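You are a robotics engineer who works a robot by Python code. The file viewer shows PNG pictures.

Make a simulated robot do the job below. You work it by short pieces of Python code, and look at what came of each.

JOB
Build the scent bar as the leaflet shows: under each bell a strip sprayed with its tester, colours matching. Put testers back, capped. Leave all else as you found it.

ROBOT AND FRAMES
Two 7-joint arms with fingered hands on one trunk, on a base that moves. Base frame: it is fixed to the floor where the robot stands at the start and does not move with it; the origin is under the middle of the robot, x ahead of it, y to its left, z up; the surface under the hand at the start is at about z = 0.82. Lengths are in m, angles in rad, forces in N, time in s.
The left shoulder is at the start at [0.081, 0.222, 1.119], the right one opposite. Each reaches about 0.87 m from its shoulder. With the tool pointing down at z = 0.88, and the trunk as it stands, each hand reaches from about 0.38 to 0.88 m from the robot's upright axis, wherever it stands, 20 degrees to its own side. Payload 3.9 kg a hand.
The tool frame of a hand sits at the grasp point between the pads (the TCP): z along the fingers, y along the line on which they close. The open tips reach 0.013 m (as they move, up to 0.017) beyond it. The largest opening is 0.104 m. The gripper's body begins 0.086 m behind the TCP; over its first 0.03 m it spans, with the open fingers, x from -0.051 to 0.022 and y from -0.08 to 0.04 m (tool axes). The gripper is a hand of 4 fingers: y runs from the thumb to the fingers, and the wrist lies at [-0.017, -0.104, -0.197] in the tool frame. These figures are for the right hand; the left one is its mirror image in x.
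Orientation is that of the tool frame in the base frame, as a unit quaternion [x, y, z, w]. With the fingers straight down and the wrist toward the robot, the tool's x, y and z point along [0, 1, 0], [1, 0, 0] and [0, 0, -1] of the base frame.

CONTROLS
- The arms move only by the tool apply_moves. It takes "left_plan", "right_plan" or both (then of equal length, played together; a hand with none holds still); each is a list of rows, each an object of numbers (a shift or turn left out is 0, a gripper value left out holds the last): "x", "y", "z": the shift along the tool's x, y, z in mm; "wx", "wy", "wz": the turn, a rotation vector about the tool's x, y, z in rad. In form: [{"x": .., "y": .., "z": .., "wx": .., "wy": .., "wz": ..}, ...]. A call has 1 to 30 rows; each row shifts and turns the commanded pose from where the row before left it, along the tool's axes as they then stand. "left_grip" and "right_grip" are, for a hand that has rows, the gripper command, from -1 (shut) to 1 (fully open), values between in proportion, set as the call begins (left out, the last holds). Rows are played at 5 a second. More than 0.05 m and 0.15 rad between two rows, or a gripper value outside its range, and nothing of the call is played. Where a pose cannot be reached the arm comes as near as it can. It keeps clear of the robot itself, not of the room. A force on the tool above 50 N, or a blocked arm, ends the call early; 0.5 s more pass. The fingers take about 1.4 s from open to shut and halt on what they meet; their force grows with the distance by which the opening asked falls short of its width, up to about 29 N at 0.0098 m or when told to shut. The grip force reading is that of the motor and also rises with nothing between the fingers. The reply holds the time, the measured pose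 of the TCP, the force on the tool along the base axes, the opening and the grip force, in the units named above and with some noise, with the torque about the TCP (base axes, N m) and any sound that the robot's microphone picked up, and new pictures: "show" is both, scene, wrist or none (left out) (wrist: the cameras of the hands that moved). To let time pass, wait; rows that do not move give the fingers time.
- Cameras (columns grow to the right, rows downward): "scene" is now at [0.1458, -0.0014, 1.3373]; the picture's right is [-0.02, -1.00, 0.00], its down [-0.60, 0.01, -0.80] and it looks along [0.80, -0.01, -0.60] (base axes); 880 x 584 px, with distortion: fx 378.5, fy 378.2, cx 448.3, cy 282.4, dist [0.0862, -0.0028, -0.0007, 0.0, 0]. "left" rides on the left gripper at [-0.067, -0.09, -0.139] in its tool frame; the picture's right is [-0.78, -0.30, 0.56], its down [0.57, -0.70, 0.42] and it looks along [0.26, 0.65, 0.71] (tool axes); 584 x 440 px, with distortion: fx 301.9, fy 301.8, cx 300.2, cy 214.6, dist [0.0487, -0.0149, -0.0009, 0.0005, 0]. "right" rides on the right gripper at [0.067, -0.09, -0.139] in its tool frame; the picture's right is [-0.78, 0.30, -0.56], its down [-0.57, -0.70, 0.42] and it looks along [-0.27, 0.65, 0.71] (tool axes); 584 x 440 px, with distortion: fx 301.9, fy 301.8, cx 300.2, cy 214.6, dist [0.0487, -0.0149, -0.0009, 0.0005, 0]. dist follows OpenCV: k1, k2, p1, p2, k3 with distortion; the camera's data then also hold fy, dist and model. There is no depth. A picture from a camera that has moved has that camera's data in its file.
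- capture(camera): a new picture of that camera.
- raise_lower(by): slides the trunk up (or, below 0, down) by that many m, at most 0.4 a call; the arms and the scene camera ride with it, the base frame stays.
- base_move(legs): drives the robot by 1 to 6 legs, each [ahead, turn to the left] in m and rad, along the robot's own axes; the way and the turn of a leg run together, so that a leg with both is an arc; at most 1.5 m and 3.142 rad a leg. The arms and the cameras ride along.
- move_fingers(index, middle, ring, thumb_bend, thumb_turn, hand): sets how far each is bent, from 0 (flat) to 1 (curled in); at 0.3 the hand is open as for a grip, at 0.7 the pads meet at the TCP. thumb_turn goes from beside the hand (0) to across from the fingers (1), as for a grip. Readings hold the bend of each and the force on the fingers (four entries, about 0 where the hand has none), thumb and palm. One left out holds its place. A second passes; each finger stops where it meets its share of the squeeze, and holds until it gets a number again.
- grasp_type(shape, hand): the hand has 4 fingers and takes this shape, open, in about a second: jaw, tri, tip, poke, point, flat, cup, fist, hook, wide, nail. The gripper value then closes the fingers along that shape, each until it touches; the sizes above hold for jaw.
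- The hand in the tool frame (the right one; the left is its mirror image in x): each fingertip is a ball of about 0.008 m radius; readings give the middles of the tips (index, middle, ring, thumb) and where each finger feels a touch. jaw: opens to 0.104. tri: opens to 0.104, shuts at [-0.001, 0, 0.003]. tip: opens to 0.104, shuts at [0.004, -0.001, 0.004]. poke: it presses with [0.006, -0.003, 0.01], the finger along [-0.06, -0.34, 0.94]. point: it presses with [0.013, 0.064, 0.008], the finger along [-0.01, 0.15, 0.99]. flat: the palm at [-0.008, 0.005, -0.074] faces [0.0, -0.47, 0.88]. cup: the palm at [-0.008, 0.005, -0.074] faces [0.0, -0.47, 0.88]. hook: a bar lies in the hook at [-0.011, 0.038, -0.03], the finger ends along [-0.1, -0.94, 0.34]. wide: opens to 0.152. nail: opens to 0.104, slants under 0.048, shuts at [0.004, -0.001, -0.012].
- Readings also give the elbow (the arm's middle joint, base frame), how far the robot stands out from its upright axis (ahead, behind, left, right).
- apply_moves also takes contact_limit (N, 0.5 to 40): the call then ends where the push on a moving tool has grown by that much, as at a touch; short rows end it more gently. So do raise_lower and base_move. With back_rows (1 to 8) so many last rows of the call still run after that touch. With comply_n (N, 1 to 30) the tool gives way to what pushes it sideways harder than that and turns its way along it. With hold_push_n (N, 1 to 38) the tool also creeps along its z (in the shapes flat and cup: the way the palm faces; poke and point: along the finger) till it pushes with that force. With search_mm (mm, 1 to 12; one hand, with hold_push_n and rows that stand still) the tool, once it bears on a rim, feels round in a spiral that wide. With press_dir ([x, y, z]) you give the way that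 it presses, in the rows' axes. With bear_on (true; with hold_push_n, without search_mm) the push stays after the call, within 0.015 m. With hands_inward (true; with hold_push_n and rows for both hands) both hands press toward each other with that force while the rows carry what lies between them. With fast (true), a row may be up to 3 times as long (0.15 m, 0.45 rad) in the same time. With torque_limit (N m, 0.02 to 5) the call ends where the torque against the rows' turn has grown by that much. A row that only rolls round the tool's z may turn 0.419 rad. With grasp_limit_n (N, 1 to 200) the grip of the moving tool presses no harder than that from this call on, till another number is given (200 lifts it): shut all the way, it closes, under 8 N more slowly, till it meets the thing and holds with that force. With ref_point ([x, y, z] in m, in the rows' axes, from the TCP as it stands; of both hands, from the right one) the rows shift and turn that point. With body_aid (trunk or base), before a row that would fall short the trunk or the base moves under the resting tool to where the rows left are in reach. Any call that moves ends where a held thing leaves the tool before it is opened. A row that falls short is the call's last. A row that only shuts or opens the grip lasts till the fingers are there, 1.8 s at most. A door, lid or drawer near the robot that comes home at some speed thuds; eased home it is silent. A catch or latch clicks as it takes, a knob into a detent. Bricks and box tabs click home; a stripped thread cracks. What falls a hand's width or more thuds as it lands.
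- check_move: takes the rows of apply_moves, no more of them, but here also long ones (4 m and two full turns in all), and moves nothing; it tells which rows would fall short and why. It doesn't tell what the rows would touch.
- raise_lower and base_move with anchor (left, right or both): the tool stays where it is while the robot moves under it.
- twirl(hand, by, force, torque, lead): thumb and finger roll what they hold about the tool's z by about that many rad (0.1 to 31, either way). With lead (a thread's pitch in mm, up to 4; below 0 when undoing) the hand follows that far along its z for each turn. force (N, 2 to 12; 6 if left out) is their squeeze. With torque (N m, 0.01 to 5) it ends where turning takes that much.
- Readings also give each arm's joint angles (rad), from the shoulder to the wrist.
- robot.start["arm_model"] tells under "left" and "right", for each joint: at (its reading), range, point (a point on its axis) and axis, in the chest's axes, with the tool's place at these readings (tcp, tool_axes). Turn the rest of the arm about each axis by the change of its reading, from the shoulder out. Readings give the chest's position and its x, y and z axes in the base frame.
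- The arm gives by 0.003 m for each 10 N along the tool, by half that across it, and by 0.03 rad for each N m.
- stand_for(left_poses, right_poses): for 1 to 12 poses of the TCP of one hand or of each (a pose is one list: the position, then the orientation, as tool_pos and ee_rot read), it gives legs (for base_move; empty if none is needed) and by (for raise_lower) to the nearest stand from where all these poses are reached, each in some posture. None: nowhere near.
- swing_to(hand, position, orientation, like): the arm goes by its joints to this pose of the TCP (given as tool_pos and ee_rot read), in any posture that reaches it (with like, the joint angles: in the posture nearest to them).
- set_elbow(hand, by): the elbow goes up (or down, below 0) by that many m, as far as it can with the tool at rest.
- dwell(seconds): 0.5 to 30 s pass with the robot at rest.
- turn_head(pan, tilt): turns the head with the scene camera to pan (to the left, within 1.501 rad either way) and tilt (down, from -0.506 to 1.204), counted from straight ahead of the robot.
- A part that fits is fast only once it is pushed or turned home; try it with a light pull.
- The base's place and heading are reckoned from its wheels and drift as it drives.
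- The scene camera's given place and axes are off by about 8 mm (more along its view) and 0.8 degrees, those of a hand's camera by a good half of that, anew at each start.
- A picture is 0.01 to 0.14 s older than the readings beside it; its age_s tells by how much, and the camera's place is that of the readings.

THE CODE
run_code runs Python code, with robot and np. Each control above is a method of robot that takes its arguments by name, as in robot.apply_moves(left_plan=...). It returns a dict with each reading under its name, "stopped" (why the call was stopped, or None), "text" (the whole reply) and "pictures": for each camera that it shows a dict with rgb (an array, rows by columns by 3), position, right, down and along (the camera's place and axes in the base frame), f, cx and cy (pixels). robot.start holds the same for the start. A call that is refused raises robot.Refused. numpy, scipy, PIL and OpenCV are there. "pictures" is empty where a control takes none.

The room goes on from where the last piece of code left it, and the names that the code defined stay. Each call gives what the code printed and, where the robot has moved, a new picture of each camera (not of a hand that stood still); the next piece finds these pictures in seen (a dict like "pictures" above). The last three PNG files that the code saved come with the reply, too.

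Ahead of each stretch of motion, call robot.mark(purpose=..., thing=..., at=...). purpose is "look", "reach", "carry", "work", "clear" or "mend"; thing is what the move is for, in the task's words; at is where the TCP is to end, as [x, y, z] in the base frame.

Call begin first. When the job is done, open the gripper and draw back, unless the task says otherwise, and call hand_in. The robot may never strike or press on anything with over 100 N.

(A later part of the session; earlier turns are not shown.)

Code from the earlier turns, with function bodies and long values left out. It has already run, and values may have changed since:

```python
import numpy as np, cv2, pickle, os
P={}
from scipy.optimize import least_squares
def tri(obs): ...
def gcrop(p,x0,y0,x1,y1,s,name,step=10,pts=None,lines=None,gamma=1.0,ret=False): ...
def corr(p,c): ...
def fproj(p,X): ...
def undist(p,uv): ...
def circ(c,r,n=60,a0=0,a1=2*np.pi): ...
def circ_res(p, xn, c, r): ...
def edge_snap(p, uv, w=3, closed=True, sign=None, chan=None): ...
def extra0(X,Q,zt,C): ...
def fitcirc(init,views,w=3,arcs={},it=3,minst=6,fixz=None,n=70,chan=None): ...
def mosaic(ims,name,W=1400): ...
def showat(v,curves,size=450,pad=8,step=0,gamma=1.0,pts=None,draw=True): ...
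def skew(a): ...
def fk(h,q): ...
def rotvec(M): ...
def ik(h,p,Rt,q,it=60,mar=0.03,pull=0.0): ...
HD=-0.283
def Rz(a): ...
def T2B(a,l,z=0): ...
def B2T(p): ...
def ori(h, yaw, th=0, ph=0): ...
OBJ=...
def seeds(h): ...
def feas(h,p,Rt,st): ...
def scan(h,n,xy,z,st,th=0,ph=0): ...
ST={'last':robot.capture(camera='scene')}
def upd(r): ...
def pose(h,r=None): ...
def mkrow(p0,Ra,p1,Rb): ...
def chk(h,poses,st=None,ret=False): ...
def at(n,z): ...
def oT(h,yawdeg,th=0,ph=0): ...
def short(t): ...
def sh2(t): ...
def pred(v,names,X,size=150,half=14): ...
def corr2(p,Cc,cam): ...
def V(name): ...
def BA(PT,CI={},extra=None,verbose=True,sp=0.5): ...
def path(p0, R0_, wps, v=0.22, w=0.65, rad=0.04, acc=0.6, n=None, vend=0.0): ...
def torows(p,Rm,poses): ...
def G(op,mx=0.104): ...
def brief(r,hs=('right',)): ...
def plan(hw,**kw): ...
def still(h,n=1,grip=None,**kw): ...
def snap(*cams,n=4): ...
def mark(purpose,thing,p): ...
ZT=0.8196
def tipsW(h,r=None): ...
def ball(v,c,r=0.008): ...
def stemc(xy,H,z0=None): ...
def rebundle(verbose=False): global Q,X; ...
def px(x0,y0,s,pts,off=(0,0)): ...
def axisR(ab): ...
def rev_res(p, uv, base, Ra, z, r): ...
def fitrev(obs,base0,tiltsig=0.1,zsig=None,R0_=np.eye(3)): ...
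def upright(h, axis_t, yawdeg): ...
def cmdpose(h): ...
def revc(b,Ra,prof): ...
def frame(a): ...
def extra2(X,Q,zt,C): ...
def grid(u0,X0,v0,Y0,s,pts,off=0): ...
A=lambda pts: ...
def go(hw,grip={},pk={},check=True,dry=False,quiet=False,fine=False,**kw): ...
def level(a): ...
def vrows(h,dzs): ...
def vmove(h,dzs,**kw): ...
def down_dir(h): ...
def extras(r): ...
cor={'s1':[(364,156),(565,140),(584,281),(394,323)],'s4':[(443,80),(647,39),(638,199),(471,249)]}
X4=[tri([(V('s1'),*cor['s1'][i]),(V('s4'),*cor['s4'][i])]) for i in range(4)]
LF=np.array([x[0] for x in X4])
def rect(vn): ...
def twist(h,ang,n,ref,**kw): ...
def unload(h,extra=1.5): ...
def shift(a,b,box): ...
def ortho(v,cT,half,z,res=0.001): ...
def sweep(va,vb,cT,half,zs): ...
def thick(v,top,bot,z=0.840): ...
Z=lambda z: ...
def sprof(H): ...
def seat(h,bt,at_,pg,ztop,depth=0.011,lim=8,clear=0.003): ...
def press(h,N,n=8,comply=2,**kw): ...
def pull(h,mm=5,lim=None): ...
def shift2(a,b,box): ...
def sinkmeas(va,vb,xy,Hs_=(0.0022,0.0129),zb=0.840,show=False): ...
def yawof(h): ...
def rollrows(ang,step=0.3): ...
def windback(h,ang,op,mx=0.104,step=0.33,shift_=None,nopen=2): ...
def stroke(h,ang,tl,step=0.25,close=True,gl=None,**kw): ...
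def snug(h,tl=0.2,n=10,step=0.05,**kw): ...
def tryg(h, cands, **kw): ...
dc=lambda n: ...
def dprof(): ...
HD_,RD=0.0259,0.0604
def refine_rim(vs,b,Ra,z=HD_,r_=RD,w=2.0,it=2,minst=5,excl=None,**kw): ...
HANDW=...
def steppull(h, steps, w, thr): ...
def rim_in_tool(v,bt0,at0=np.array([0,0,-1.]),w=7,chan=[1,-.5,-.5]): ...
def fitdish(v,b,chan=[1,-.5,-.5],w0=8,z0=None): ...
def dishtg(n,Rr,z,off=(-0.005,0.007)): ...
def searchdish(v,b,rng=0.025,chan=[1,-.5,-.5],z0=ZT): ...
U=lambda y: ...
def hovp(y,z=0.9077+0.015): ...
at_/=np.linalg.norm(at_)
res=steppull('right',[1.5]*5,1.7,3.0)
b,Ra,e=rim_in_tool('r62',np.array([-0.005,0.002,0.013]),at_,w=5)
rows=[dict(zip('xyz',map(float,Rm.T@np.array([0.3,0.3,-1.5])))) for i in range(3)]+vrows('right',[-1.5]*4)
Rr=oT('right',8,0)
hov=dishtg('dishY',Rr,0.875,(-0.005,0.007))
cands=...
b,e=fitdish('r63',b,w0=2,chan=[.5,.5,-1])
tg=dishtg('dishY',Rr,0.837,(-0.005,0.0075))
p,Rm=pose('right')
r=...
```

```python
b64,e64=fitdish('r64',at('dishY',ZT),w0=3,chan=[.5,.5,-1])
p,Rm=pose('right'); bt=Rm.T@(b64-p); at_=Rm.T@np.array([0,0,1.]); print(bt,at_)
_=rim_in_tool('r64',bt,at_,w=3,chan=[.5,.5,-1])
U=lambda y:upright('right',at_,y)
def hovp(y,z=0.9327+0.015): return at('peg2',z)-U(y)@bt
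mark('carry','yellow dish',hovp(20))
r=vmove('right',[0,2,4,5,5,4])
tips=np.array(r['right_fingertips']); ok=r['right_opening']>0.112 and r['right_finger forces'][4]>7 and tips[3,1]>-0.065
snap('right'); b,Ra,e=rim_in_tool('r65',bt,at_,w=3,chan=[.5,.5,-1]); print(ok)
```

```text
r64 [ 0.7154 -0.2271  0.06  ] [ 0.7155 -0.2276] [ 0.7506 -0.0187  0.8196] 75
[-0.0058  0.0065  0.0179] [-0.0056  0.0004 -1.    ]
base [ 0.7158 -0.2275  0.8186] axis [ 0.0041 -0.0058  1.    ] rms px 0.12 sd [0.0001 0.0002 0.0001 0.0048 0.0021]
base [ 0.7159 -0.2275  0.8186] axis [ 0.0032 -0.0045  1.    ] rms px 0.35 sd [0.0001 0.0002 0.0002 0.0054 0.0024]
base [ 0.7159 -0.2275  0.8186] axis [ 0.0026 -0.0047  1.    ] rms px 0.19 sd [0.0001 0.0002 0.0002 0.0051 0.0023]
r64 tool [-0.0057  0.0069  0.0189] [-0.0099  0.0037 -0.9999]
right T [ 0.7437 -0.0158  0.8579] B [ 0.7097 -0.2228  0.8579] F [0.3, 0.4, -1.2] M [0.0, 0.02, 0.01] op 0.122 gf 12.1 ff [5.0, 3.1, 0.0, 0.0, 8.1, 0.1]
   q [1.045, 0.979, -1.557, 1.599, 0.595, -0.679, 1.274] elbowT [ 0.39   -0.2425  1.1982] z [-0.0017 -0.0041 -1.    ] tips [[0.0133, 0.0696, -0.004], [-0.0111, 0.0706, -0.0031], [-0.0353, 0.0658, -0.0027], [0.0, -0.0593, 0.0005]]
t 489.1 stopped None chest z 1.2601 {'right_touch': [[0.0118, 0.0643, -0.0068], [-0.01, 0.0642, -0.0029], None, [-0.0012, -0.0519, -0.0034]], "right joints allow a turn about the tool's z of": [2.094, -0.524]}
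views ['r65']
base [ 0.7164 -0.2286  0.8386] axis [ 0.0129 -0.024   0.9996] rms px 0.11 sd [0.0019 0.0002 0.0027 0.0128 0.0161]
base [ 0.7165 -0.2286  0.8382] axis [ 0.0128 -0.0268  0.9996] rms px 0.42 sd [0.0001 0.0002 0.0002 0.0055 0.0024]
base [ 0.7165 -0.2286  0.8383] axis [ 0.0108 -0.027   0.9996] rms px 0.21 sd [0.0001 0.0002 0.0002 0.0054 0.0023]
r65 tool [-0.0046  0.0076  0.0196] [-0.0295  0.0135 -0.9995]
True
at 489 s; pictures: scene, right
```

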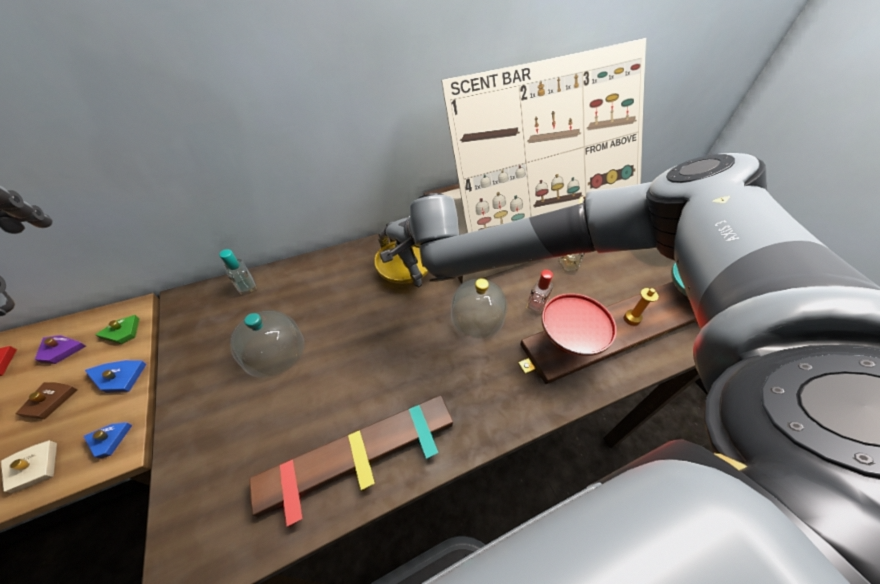

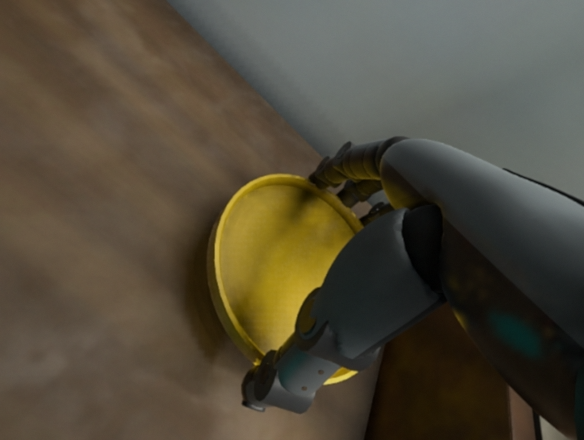

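```python
r=upd(robot.dwell(seconds=0.8)); print(r['right_touch'],r['right_finger forces'],r['right_fingertips'])
snap('right'); b_,Ra_,e=rim_in_tool('r66',np.array([-0.0046,0.0076,0.0196]),np.array([-0.0295,0.0135,-1]),w=3,chan=[.5,.5,-1])
if np.linalg.norm(b_-b)<0.0006 and np.linalg.norm(Ra_[:,2]-Ra[:,2])<0.012:
    at_=np.array([-0.025,0.008,-1]); at_/=np.linalg.norm(at_); bt=np.array([-0.0047,0.007,0.019])
    cands=[[(T2B(0.72,-0.01,0.93),U(8)),(T2B(0.62,-0.04,0.985),U(15)),(T2B(0.555,-0.22,0.99),U(y)),(hovp(y)+[0.02,0.01,0.025],U(y)),(hovp(y),U(y))] for y in (15,25,35,45)]
    r=tryg('right',cands,pk=dict(v=0.15,acc=0.4))
    snap('scene','right')
```

```text
[[0.0124, 0.0632, -0.0073], [-0.0101, 0.065, -0.0033], None, [-0.0012, -0.0518, -0.0034]] [5.0, 3.2, 0.0, 0.1, 7.9, 0.0] [[0.0133, 0.0696, -0.004], [-0.0111, 0.0706, -0.0031], [-0.0353, 0.0658, -0.0027], [0.0, -0.0593, 0.0005]]
views ['r66']
base [ 0.7162 -0.2287  0.8382] axis [ 0.0119 -0.0238  0.9996] rms px 0.12 sd [0.0001 0.0002 0.0002 0.0056 0.0022]
base [ 0.7162 -0.2286  0.8381] axis [ 0.012  -0.0264  0.9996] rms px 0.43 sd [0.0001 0.0002 0.0002 0.0055 0.0024]
base [ 0.7162 -0.2286  0.8381] axis [ 0.0116 -0.0271  0.9996] rms px 0.28 sd [0.0001 0.0002 0.0002 0.0054 0.0024]
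r66 tool [-0.0046  0.0076  0.0196] [-0.0295  0.0143 -0.9995]
path 0
22 rows
right T [ 0.4413 -0.3778  0.9673] B [ 0.3183 -0.486   0.9673] F [0.7, 0.8, -2.3] M [0.01, -0.03, 0.0] op 0.1224 gf 12.3 ff [5.0, 3.5, 0.0, 0.0, 8.5, 0.0]
   q [1.234, 2.33, -1.876, 2.098, 2.271, -0.396, -0.796] elbowT [ 0.0821 -0.31    1.3783] z [ 0.0069 -0.0213 -0.9997] tips [[0.0125, 0.0688, -0.0038], [-0.0111, 0.0706, -0.0031], [-0.0349, 0.0637, -0.0019], [0.0, -0.0593, 0.0005]]
t 494.8 stopped None chest z 1.2601 {'right_touch': [[0.0121, 0.0627, -0.0068], [-0.0101, 0.0641, -0.0034], None, [-0.0001, -0.0532, -0.0014]], "right joints allow a turn about the tool's z of": [0.175, -2.967]}
views ['s67', 'r67']
at 495 s; pictures: scene, right
```

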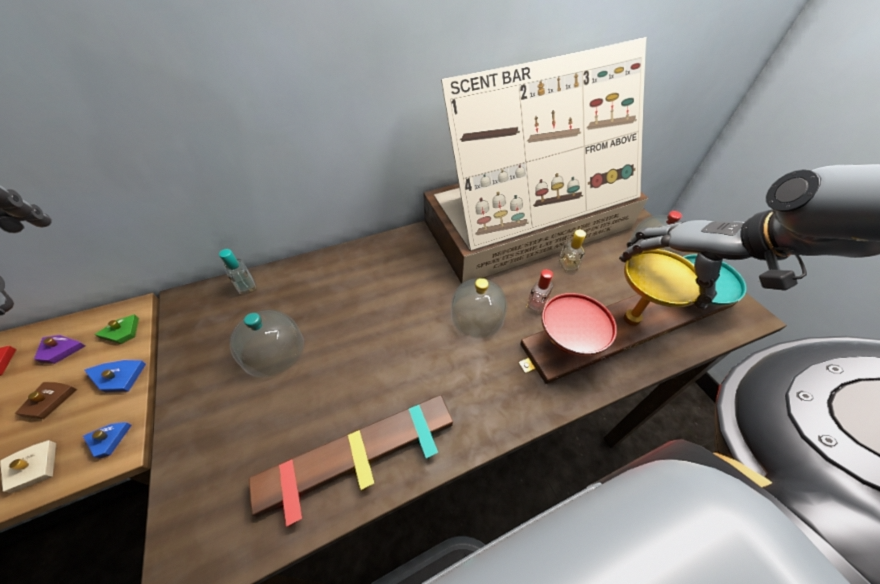

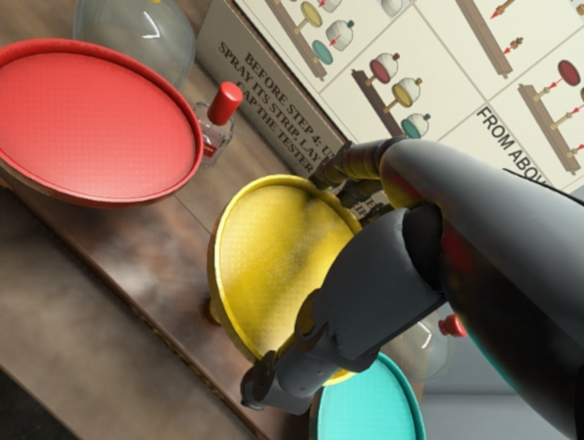

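```python
b,Ra,e=rim_in_tool('r67',bt,at_,w=3,chan=[.5,.5,-1])
b2,Ra2,ob=refine_rim(['r67','s67'],b,Ra,excl={'s67':(620,230,725,262)})
p,Rm=pose('right'); print('two views',b2,Ra2[:,2],'tool',Rm.T@(b2-p),Rm.T@Ra2[:,2], 'peg2',OBJ['peg2'])
ims=[showat(v,[b2+circ([0,0,HD_],RD,160)@Ra2.T],450,pts=o[1],pad=20) for v,o in zip(['r67','s67'],ob)]
print('red'); bR,RaR,obR=refine_rim(['r67','s67','s63'],at('peg1',0.895),np.eye(3),w=3,it=3)
ims+=[showat(v,[bR+circ([0,0,HD_],RD,160)@RaR.T],450,pts=o[1],pad=10) for v,o in zip(['r67','s67'],obR)]
print('teal'); bT,RaT,obT=refine_rim(['r67','s49','s50'],at('peg3',0.870),np.eye(3),w=3,it=3)
ims+=[showat(v,[bT+circ([0,0,HD_],RD,160)@RaT.T],450,pts=o[1],pad=10) for v,o in zip(['r67','s49'],obT)]
mosaic(ims,'a.png')
```

```text
base [ 0.3253 -0.4923  0.948 ] axis [0.0239 0.0184 0.9995] rms px 0.91 sd [0.0004 0.0006 0.0003 0.0161 0.0068]
base [ 0.3264 -0.4933  0.9464] axis [-0.002  -0.0145  0.9999] rms px 0.12 sd [0.0002 0.0002 0.0002 0.0068 0.0032]
base [ 0.3264 -0.4933  0.9464] axis [-0.0036 -0.0154  0.9999] rms px 0.13 sd [0.0001 0.0002 0.0002 0.0052 0.0026]
r67 tool [-0.0067  0.0081  0.0211] [-0.0366  0.0039 -0.9993]
base [ 0.3265 -0.4935  0.9465] axis [-0.0062 -0.0099  0.9999] rms px 0.26 sd [0.0001 0.0002 0.0002 0.0048 0.003 ]
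base [ 0.3266 -0.4936  0.9465] axis [-0.0067 -0.0087  0.9999] rms px 0.32 sd [0.0001 0.0002 0.0002 0.005  0.0029]
two views [ 0.3266 -0.4936  0.9465] [-0.0067 -0.0087  0.9999] tool [-0.0069  0.0083  0.021 ] [-0.0299  0.0007 -0.9996] peg2 [ 0.325  -0.4911]
red
base [ 0.3667 -0.3464  0.8953] axis [ 0.0192 -0.0047  0.9998] rms px 0.82 sd [0.0002 0.0001 0.0002 0.0025 0.0023]
base [ 0.3668 -0.3463  0.895 ] axis [ 0.0211 -0.0068  0.9998] rms px 0.92 sd [0.0002 0.0001 0.0002 0.0027 0.0022]
base [ 0.3671 -0.3462  0.8948] axis [ 0.0222 -0.0102  0.9997] rms px 0.9 sd [0.0002 0.0001 0.0002 0.0028 0.0022]
teal
Traceback (most recent call last):
  File "code136", line 8, in <module>
    print('teal'); bT,RaT,obT=refine_rim(['r67','s49','s50'],at('peg3',0.870),np.eye(3),w=3,it=3)
                              ~~~~~~~~~~^^^^^^^^^^^^^^^^^^^^^^^^^^^^^^^^^^^^^^^^^^^^^^^^^^^^^^^^^
  File "code93", line 6, in refine_rim
    uv=fproj(V(v),b+circ([0,0,z],r_,120)@Ra.T); e,st=edge_snap(P[v],uv,w if v[0]!='s' else 1.2)
             ~^^^
  File "code18", line 17, in V
    def V(name): return corr2(P[name],CAM,camof(name))
                              ~^^^^^^
KeyError: 's50'
at 495 s; pictures: none, as the robot has not moved
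```

```python
bt=np.array([-0.006,0.0074,0.0202]); at_=np.array([-0.031,0.003,-1.0]); at_/=np.linalg.norm(at_)
pg=np.array([0.3252,-0.4903])
mark('carry','yellow dish',np.r_[pg,0.920+0.02])
r=seat('right',bt,at_,pg,0.9327,depth=0.012,lim=5)
brief(r); snap('scene','right')
```

```text
above [ 0.3244 -0.4915  0.9358] axis [-0.0044  0.0044  1.    ] [0.3, 0.0, -2.0]
after [ 0.326  -0.4908  0.9205] axis [-0.0044  0.0044  1.    ] [0.3, -2.9, -0.5] [0.03, 0.02, 0.02] stopped in row 14 (right hand)
["stopped in row 14 (right hand): the force on the tool changed by as much as was asked; the commanded pose now lies on the row's line, as far along as the tool got"]
right T [ 0.441  -0.3757  0.9404] B [ 0.3186 -0.4839  0.9404] F [0.3, -2.9, -0.5] M [0.03, 0.02, 0.02] op 0.1211 gf 12.2 ff [3.7, 3.8, 0.3, 0.1, 7.2, 0.1]
   q [1.229, 2.276, -1.939, 2.087, 2.272, -0.309, -0.826] elbowT [ 0.0981 -0.3154  1.369 ] z [ 0.0067 -0.0354 -0.9994] tips [[0.0136, 0.0703, -0.004], [-0.0111, 0.0706, -0.0031], [-0.0355, 0.0658, -0.0024], [-0.0003, -0.0589, 0.0007]]
t 499.3 stopped stopped in row 14 (right hand): the force on the tool changed by as much as was asked; the commanded pose now lies on the row's line, as far along as the tool got chest z 1.26 {'right_touch': [[0.0128, 0.0644, -0.0053], [-0.0095, 0.0664, -0.0031], [-0.0322, 0.0588, -0.0042], [-0.0005, -0.052, -0.0037]], "right joints allow a turn about the tool's z of": [0.0, -2.967], 'stopped in row 14 (right hand)': "the force on the tool changed by as much as was asked; the commanded pose now lies on the row's line, as far along as the tool got"}
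views ['s68', 'r68']
at 499 s; pictures: scene, right
```

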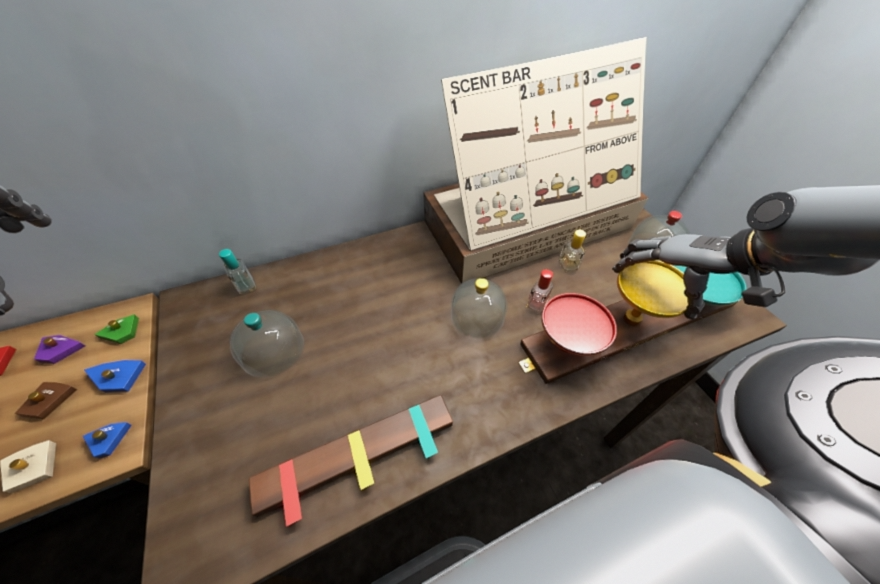

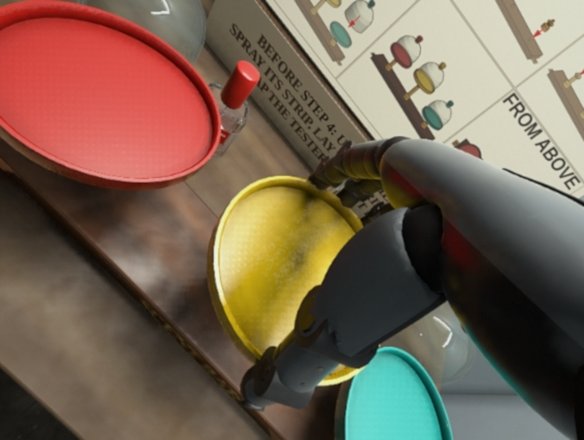

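```python
p,Rm=pose('right'); mark('work','yellow dish',p+[0,0,-0.002])
r=press('right',14,7)
def boxc(c,z0,z1,r_): return [circ([c[0],c[1],z0],r_,30),circ([c[0],c[1],z1],r_,30)]
ims=[]
for v in ['r49','r50','r52','r53','r55','r56','l48','s48']:
    ims.append(showat(v,boxc(OBJ['botT'],ZT,0.925,0.028),420,draw=False,step=20))
mosaic(ims,'a.png',1500)
cnt=[]
for n in ['botR','botY']:
    L=[]
    for v in P:
        if v[0] in 'rl' and 'state' in P[v]:
            q=V(v); c=at(n,0.87); d=(c-q['position'])@q['along']; uv=fproj(q,c)[0]
            if d>0.05 and 15<uv[0]<570 and 15<uv[1]<425 and cv2.pointPolygonTest(HANDW,(float(uv[0]),float(uv[1])),False)<0: L.append((round(float(d),2),v))
    print(n,sorted(L)[:24]); cnt.append(sorted(L))
```

```text
press [ 0.3182 -0.481   0.9358] [0.5, -1.1, 9.4] [-0.02, -0.22, -0.02] op 0.1234 [5.0, 3.8, 1.3, 0.1, 7.8, 0.1] None
[]
botR [(0.25, 'r26'), (0.26, 'r24'), (0.26, 'r25'), (0.27, 'r23'), (0.27, 'r28'), (0.27, 'r29'), (0.27, 'r30'), (0.29, 'r68'), (0.31, 'r67')]
botY [(0.05, 'r27'), (0.06, 'r14'), (0.06, 'r15'), (0.07, 'r13'), (0.27, 'r17'), (0.32, 'r31'), (0.32, 'r39'), (0.32, 'r40'), (0.34, 'r38')]
at 501 s; pictures: scene, right, a.png
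```

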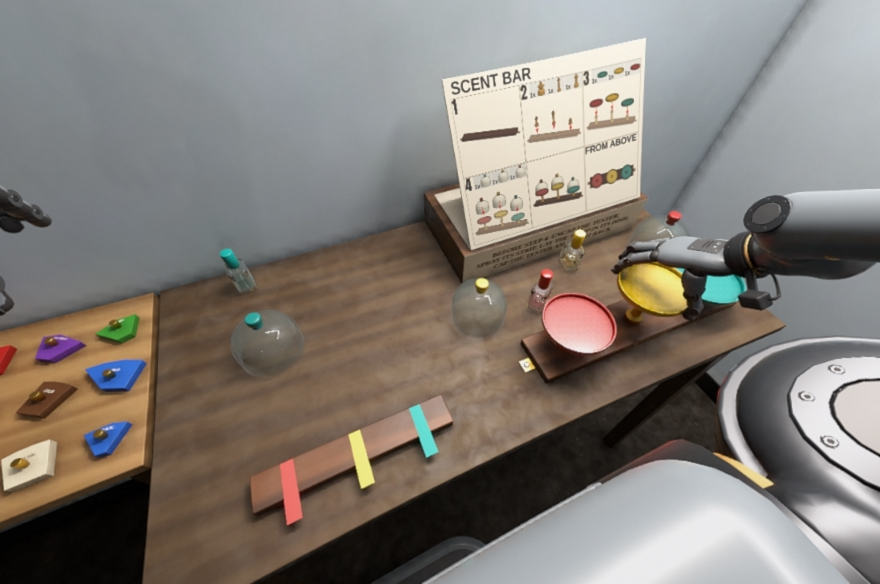

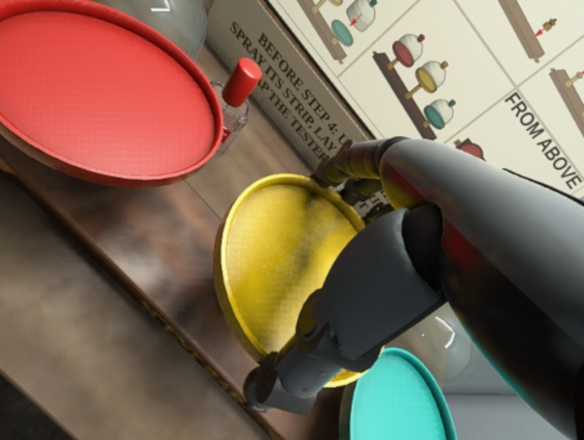

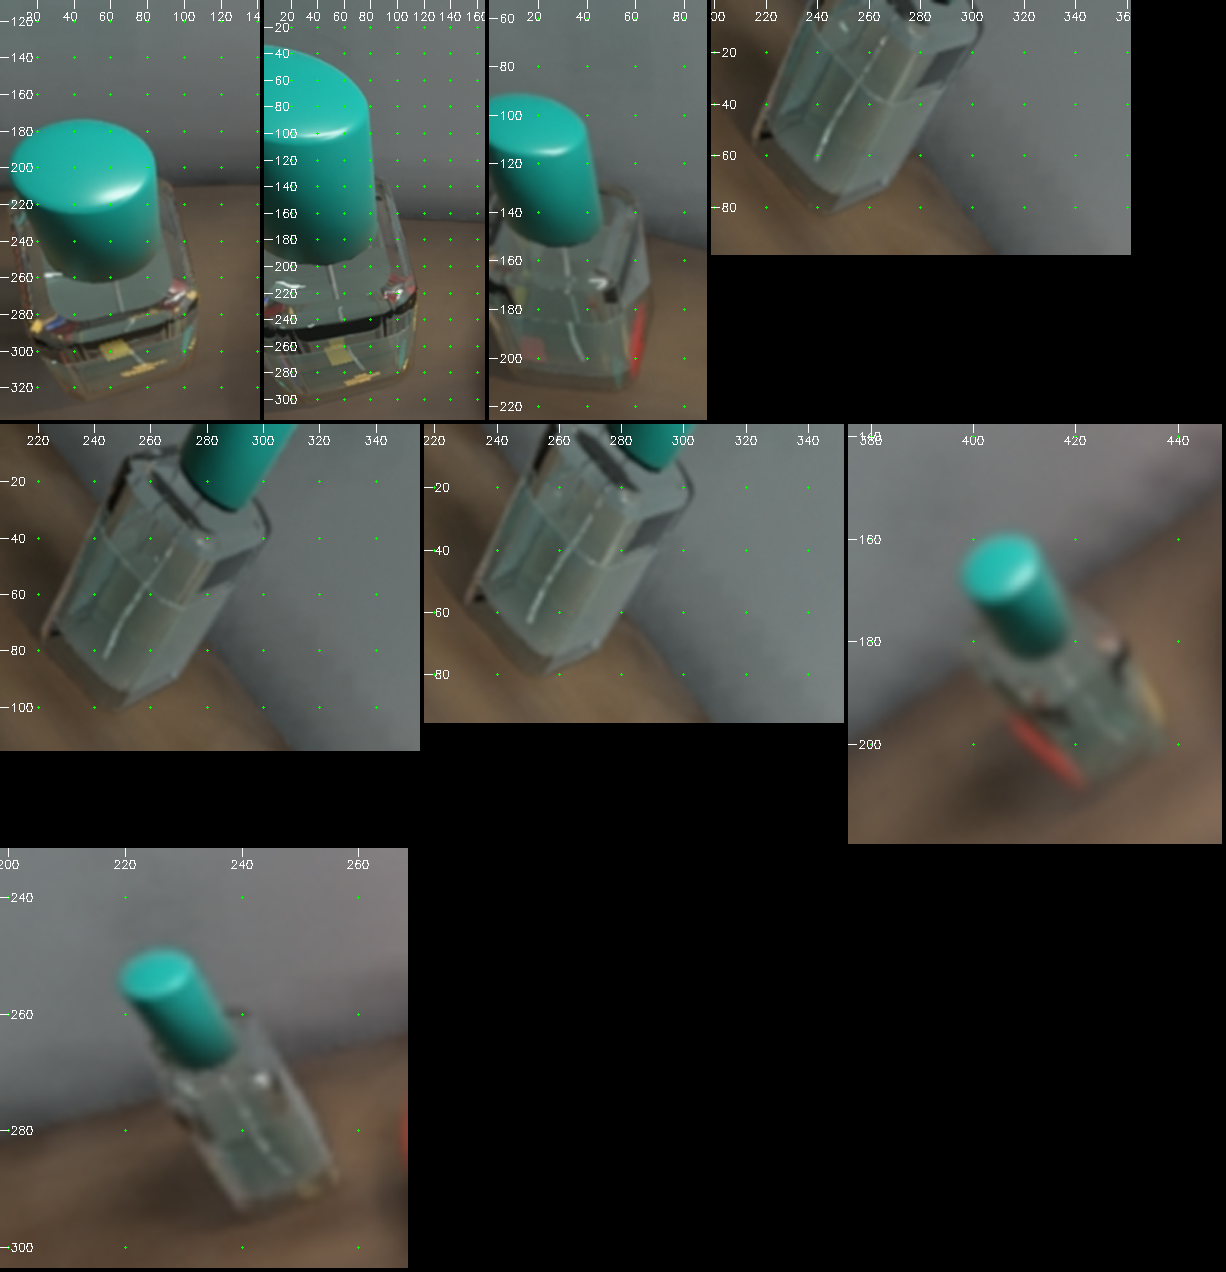

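```python
ims=[]
for v in ['r26','r24','r23','r28','r67','s48','s20']:
    ims.append(showat(v,boxc(OBJ['botR'],ZT,0.925,0.028),480,draw=False,step=10))
mosaic(ims,'a.png',1500)
ims=[]
for v in ['r17','r31','r39','r59','r60','r34','r6','s48']:
    ims.append(showat(v,boxc(OBJ['botY'],ZT,0.925,0.028),480,draw=False,step=10))
mosaic(ims,'b.png',1500)
```

```text
at 501 s; pictures: a.png, b.png
```

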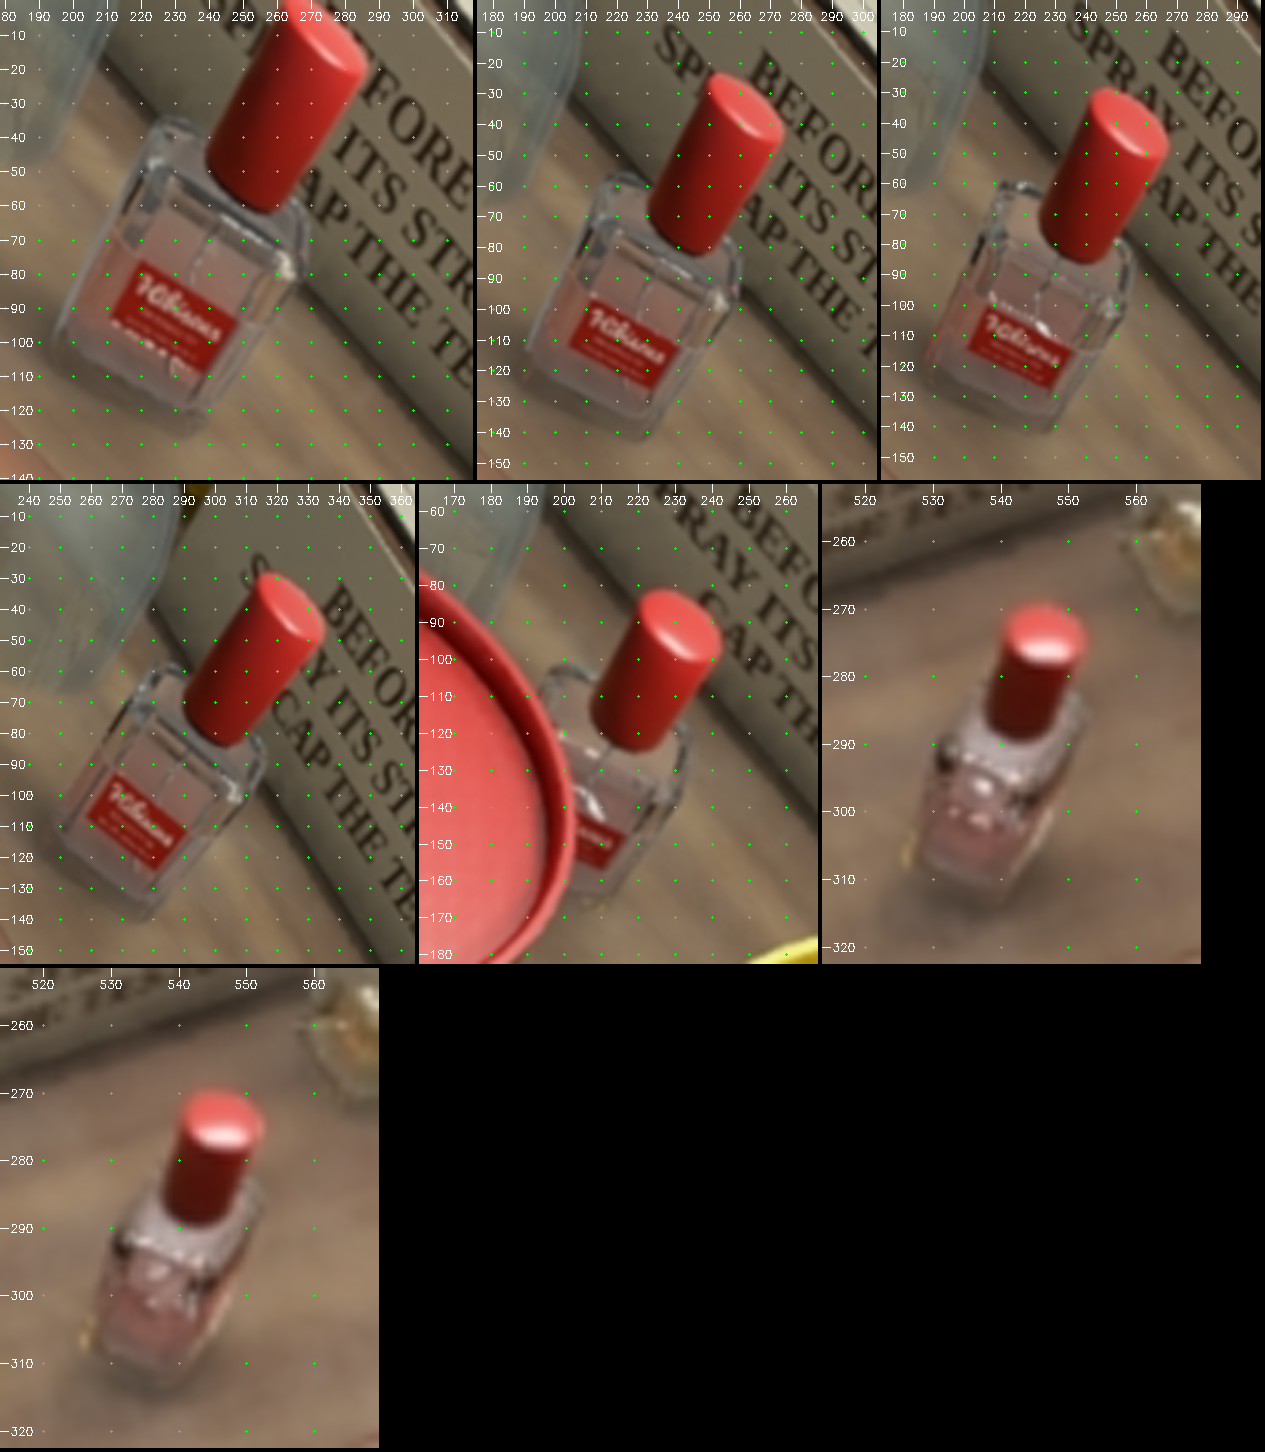

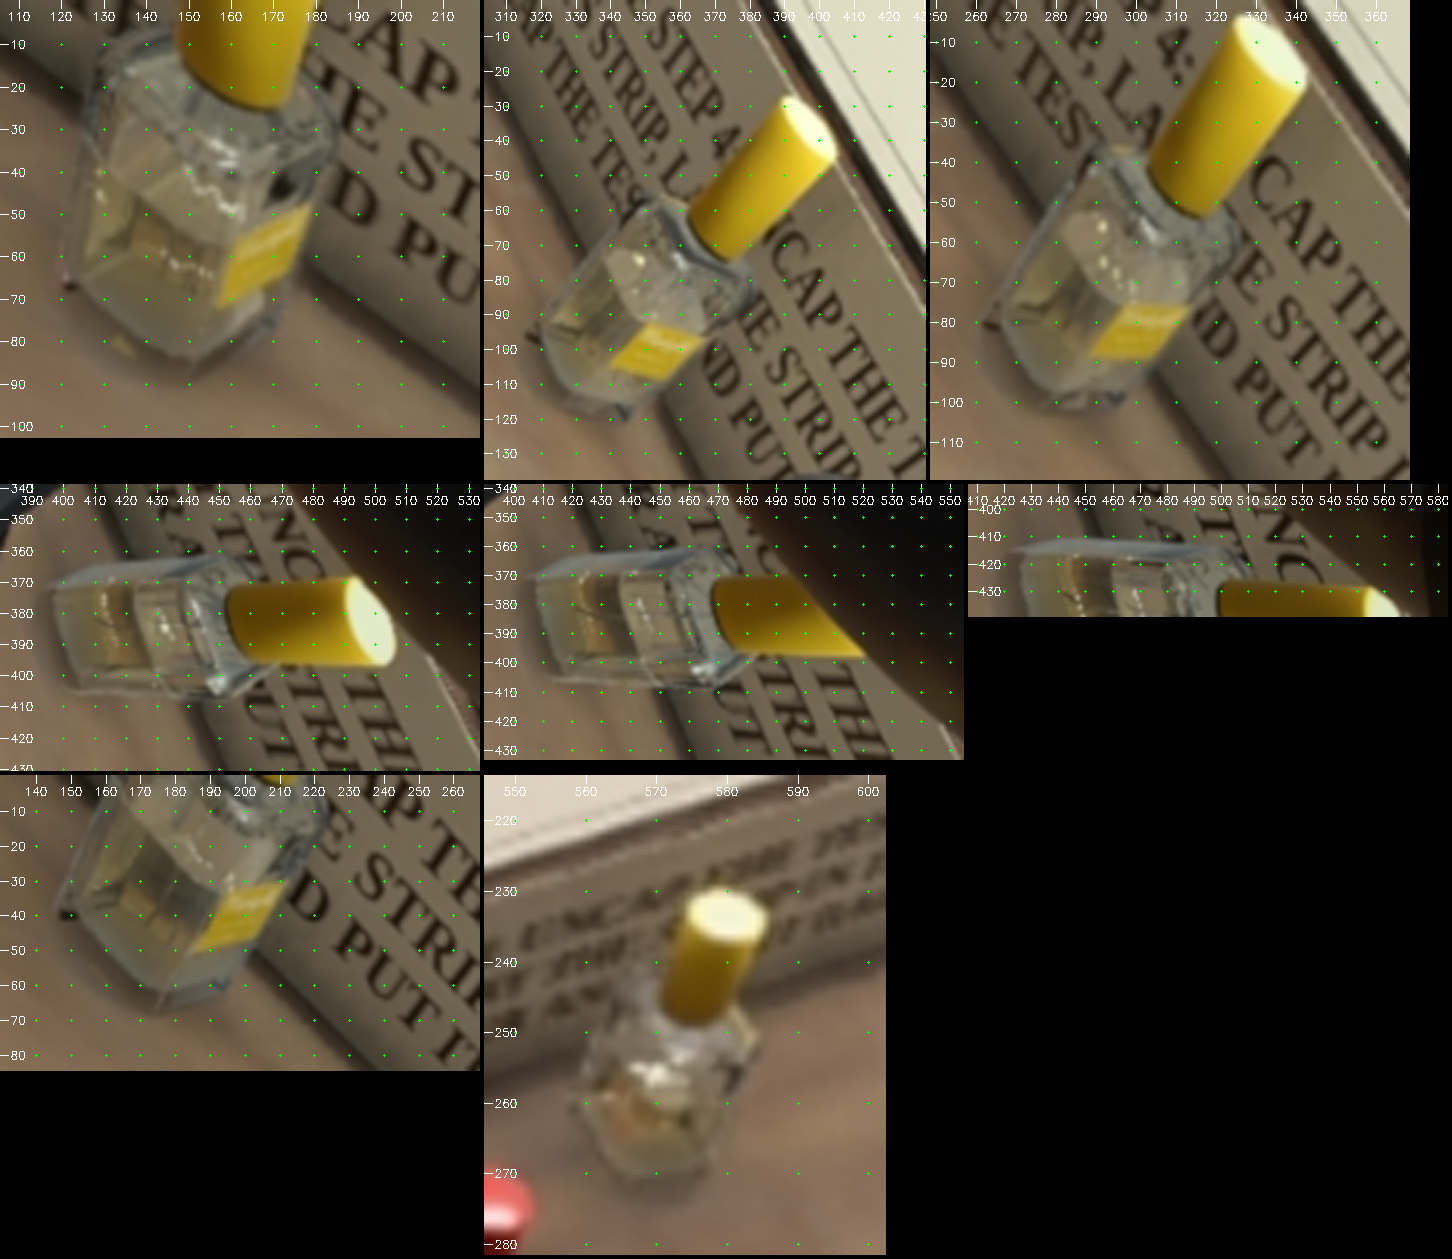

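```python
# cap tops and feet
def capfit(n,views,c0,chan):
    q=fitcirc([*c0,0.920,0.0105],views,w=4,chan=None,n=50)
    return q
caps={}
pts={'botT':[('r49',44.5,199),('r52',18,104),('l48',405.5,165.5),('s48',225.8,254)],
     'botR':[('r24',262,35),('r23',255,39.5),('r28',324.5,39.5),('r67',231.5,91),('s48',546.5,273.5)],
     'botY':[('r31',397.3,36.3),('r39',333.5,13),('r59',498.5,382.5),('s48',580,233.5)]}
for n,o in pts.items():
    X,res=tri([(V(v),u,w) for v,u,w in o]); print(n,X,B2T(X),res)
    q=fitcirc([*X,0.0105],[v for v,u,w in o if v[0]!='l'],w=2.5,n=50)
    print('   ',q['init'],[(v,len(e)) for v,e in q['obs']]); caps[n]=q['init']
lab={'botR':{'r26':[(219.5,75.5),(248.5,93),(238.5,113.5),(210.5,93.5)],'r24':[(208,95.5),(240,111.5),(231,127.5),(200.5,111.5)],'r23':[(205.5,100.5),(236,115.5),(228.5,130),(200,115)],'r28':[(267,92.5),(291,110),(280.5,124.5),(258,106.5)]},
     'botY':{'r17':[(161,55.5),(179,47.5),(174,64.5),(156.5,73.5)],'r31':[(352,92),(367,97),(355,109),(339.5,105)],'r39':[(298,75.5),(313.5,76),(304,89),(288,89.5)],'r6':[(193,34.5),(211,30),(203,45),(185,50.5)]}}
def labc(c,q):
    yaw,d,w,z1,z0=q; n_=np.array([np.cos(yaw),np.sin(yaw),0]); t=np.array([-n_[1],n_[0],0]); c=np.r_[c[:2],0]+n_*d
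    return np.array([c-t*w/2+[0,0,z1],c+t*w/2+[0,0,z1],c+t*w/2+[0,0,z0],c-t*w/2+[0,0,z0]])
LAB={}
for n in lab:
    f=lambda q:np.concatenate([(fproj(V(v),labc(caps[n],q))-np.array(e)).ravel() for v,e in lab[n].items()])
    s=least_squares(f,[HD-2.0,0.015,0.03,0.86,0.84],loss='soft_l1',x_scale=[1,.01,.01,.01,.01]); LAB[n]=s.x
    print(n,'label faces (table deg)',np.degrees(s.x[0]-HD),s.x[1:],np.sqrt(np.mean(s.fun**2)))
```

```text
botT [0.8909 0.0479 0.9198] [0.8421 0.2948 0.9198] [array([-0.3, -4.1]), array([-1.5,  0.7]), array([0.6, 0.4]), array([ 0.1, -0.1])]
    [0.8892 0.0475 0.9222 0.0103] [('r49', 14), ('r52', 33), ('s48', 50)]
botR [ 0.4719 -0.3889  0.9199] [ 0.5618 -0.2416  0.9199] [array([ 0.4, -1.7]), array([-0.4,  1.3]), array([0.8, 0.4]), array([-0.5,  0.2]), array([-0.1,  0.1])]
    [ 0.4722 -0.3889  0.9202  0.0106] [('r24', 15), ('r23', 49), ('r28', 46), ('r67', 47), ('s48', 50)]
botY [ 0.4999 -0.5247  0.9199] [ 0.6265 -0.3643  0.9199] [array([0.4, 0.4]), array([-0.1, -0.5]), array([ 0., -0.]), array([-0. ,  0.2])]
    [ 0.5001 -0.5248  0.9198  0.0108] [('r31', 41), ('r39', 36), ('r59', 42), ('s48', 50)]
botR label faces (table deg) -149.44456999089454 [0.0167 0.0266 0.8605 0.8413] 1.3316144402176961
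botY label faces (table deg) -98.50553646315956 [0.0162 0.0258 0.8609 0.8422] 0.91246355770374
at 501 s; pictures: none, as the robot has not moved
```

```python
BW,BD,BC,BH,CZ0,CR,CH=0.044,0.032,0.005,0.061,0.063,0.0106,0.1004
def flask(c,yaw,Ra=np.eye(3),cap=True,z0=ZT):
    # yaw: base heading of the label's normal
    o=np.array([(BD/2,BW/2-BC),(BD/2-BC,BW/2),(-BD/2+BC,BW/2),(-BD/2,BW/2-BC),(-BD/2,-BW/2+BC),(-BD/2+BC,-BW/2),(BD/2-BC,-BW/2),(BD/2,-BW/2+BC),(BD/2,BW/2-BC)])
    M=Ra@Rz(yaw); c=np.r_[c[:2],z0] if len(c)==2 or z0 is not None else c
    L=[c+np.c_[o,np.full(9,z)]@M.T for z in (0,BH)]
    L+=[np.array([L[0][i],L[1][i]]) for i in range(8)]
    if cap: L+=[c+circ([0,0,z],CR,30)@M.T for z in (CZ0,CH)]
    return L
ims=[showat(v,flask(caps['botR'],LAB['botR'][0]),450) for v in ['r26','r23','r28']]
ims+=[showat(v,flask(caps['botY'],LAB['botY'][0]),450) for v in ['r17','r39','r59']]
ims+=[showat(v,flask([0.8903,0.0478],HD+np.radians(100)),450) for v in ['r49','r52','r55']]
mosaic(ims,'a.png',1450)
```

```text
at 501 s; pictures: a.png
```

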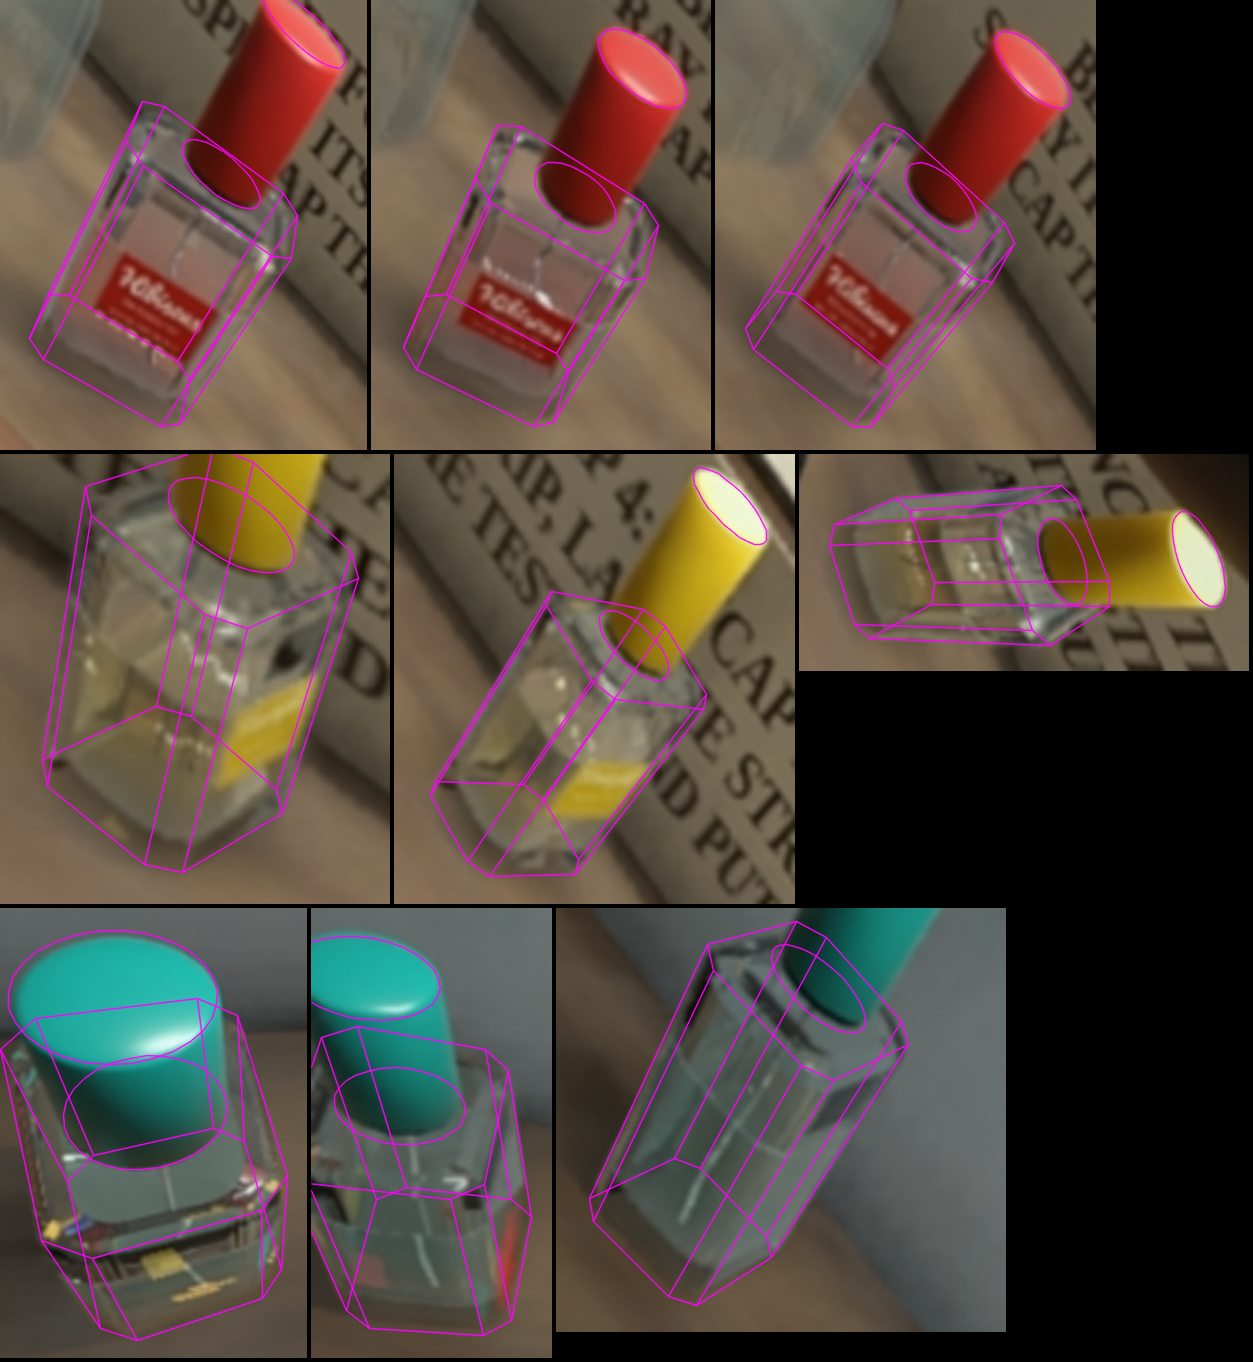

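```python
print(LF, cor, X4)
BW,BD,BH=0.043,0.032,0.0595
BOT={'R':dict(c=np.array([0.4721,-0.3889]),yaw=-149.4),'Y':dict(c=np.array([0.500,-0.5248]),yaw=-98.5),'T':dict(c=np.array([0.8903,0.0478]),yaw=97.)}
snap('scene')
gcrop(P['s69'],240,385,470,535,6,'a.png',10)
gcrop(P['s69'],415,30,660,300,5,'b.png',20)
```

```text
[[ 0.7511 -0.3645  1.1769]
 [ 0.6292 -0.7602  1.1778]
 [ 0.4898 -0.7189  0.9179]
 [ 0.6114 -0.3232  0.916 ]] {'s1': [(364, 156), (565, 140), (584, 281), (394, 323)], 's4': [(443, 80), (647, 39), (638, 199), (471, 249)]} [(array([ 0.7511, -0.3645,  1.1769]), [array([ 0.1, -0.2]), array([-0.1,  0.2])]), (array([ 0.6292, -0.7602,  1.1778]), [array([ 0.1, -0.1]), array([-0.1,  0.1])]), (array([ 0.4898, -0.7189,  0.9179]), [array([-0.8,  0.9]), array([ 1. , -0.9])]), (array([ 0.6114, -0.3232,  0.916 ]), [array([ 0.5, -0.8]), array([-0.4,  0.8])])]
views ['s69']
at 501 s; pictures: a.png, b.png
```

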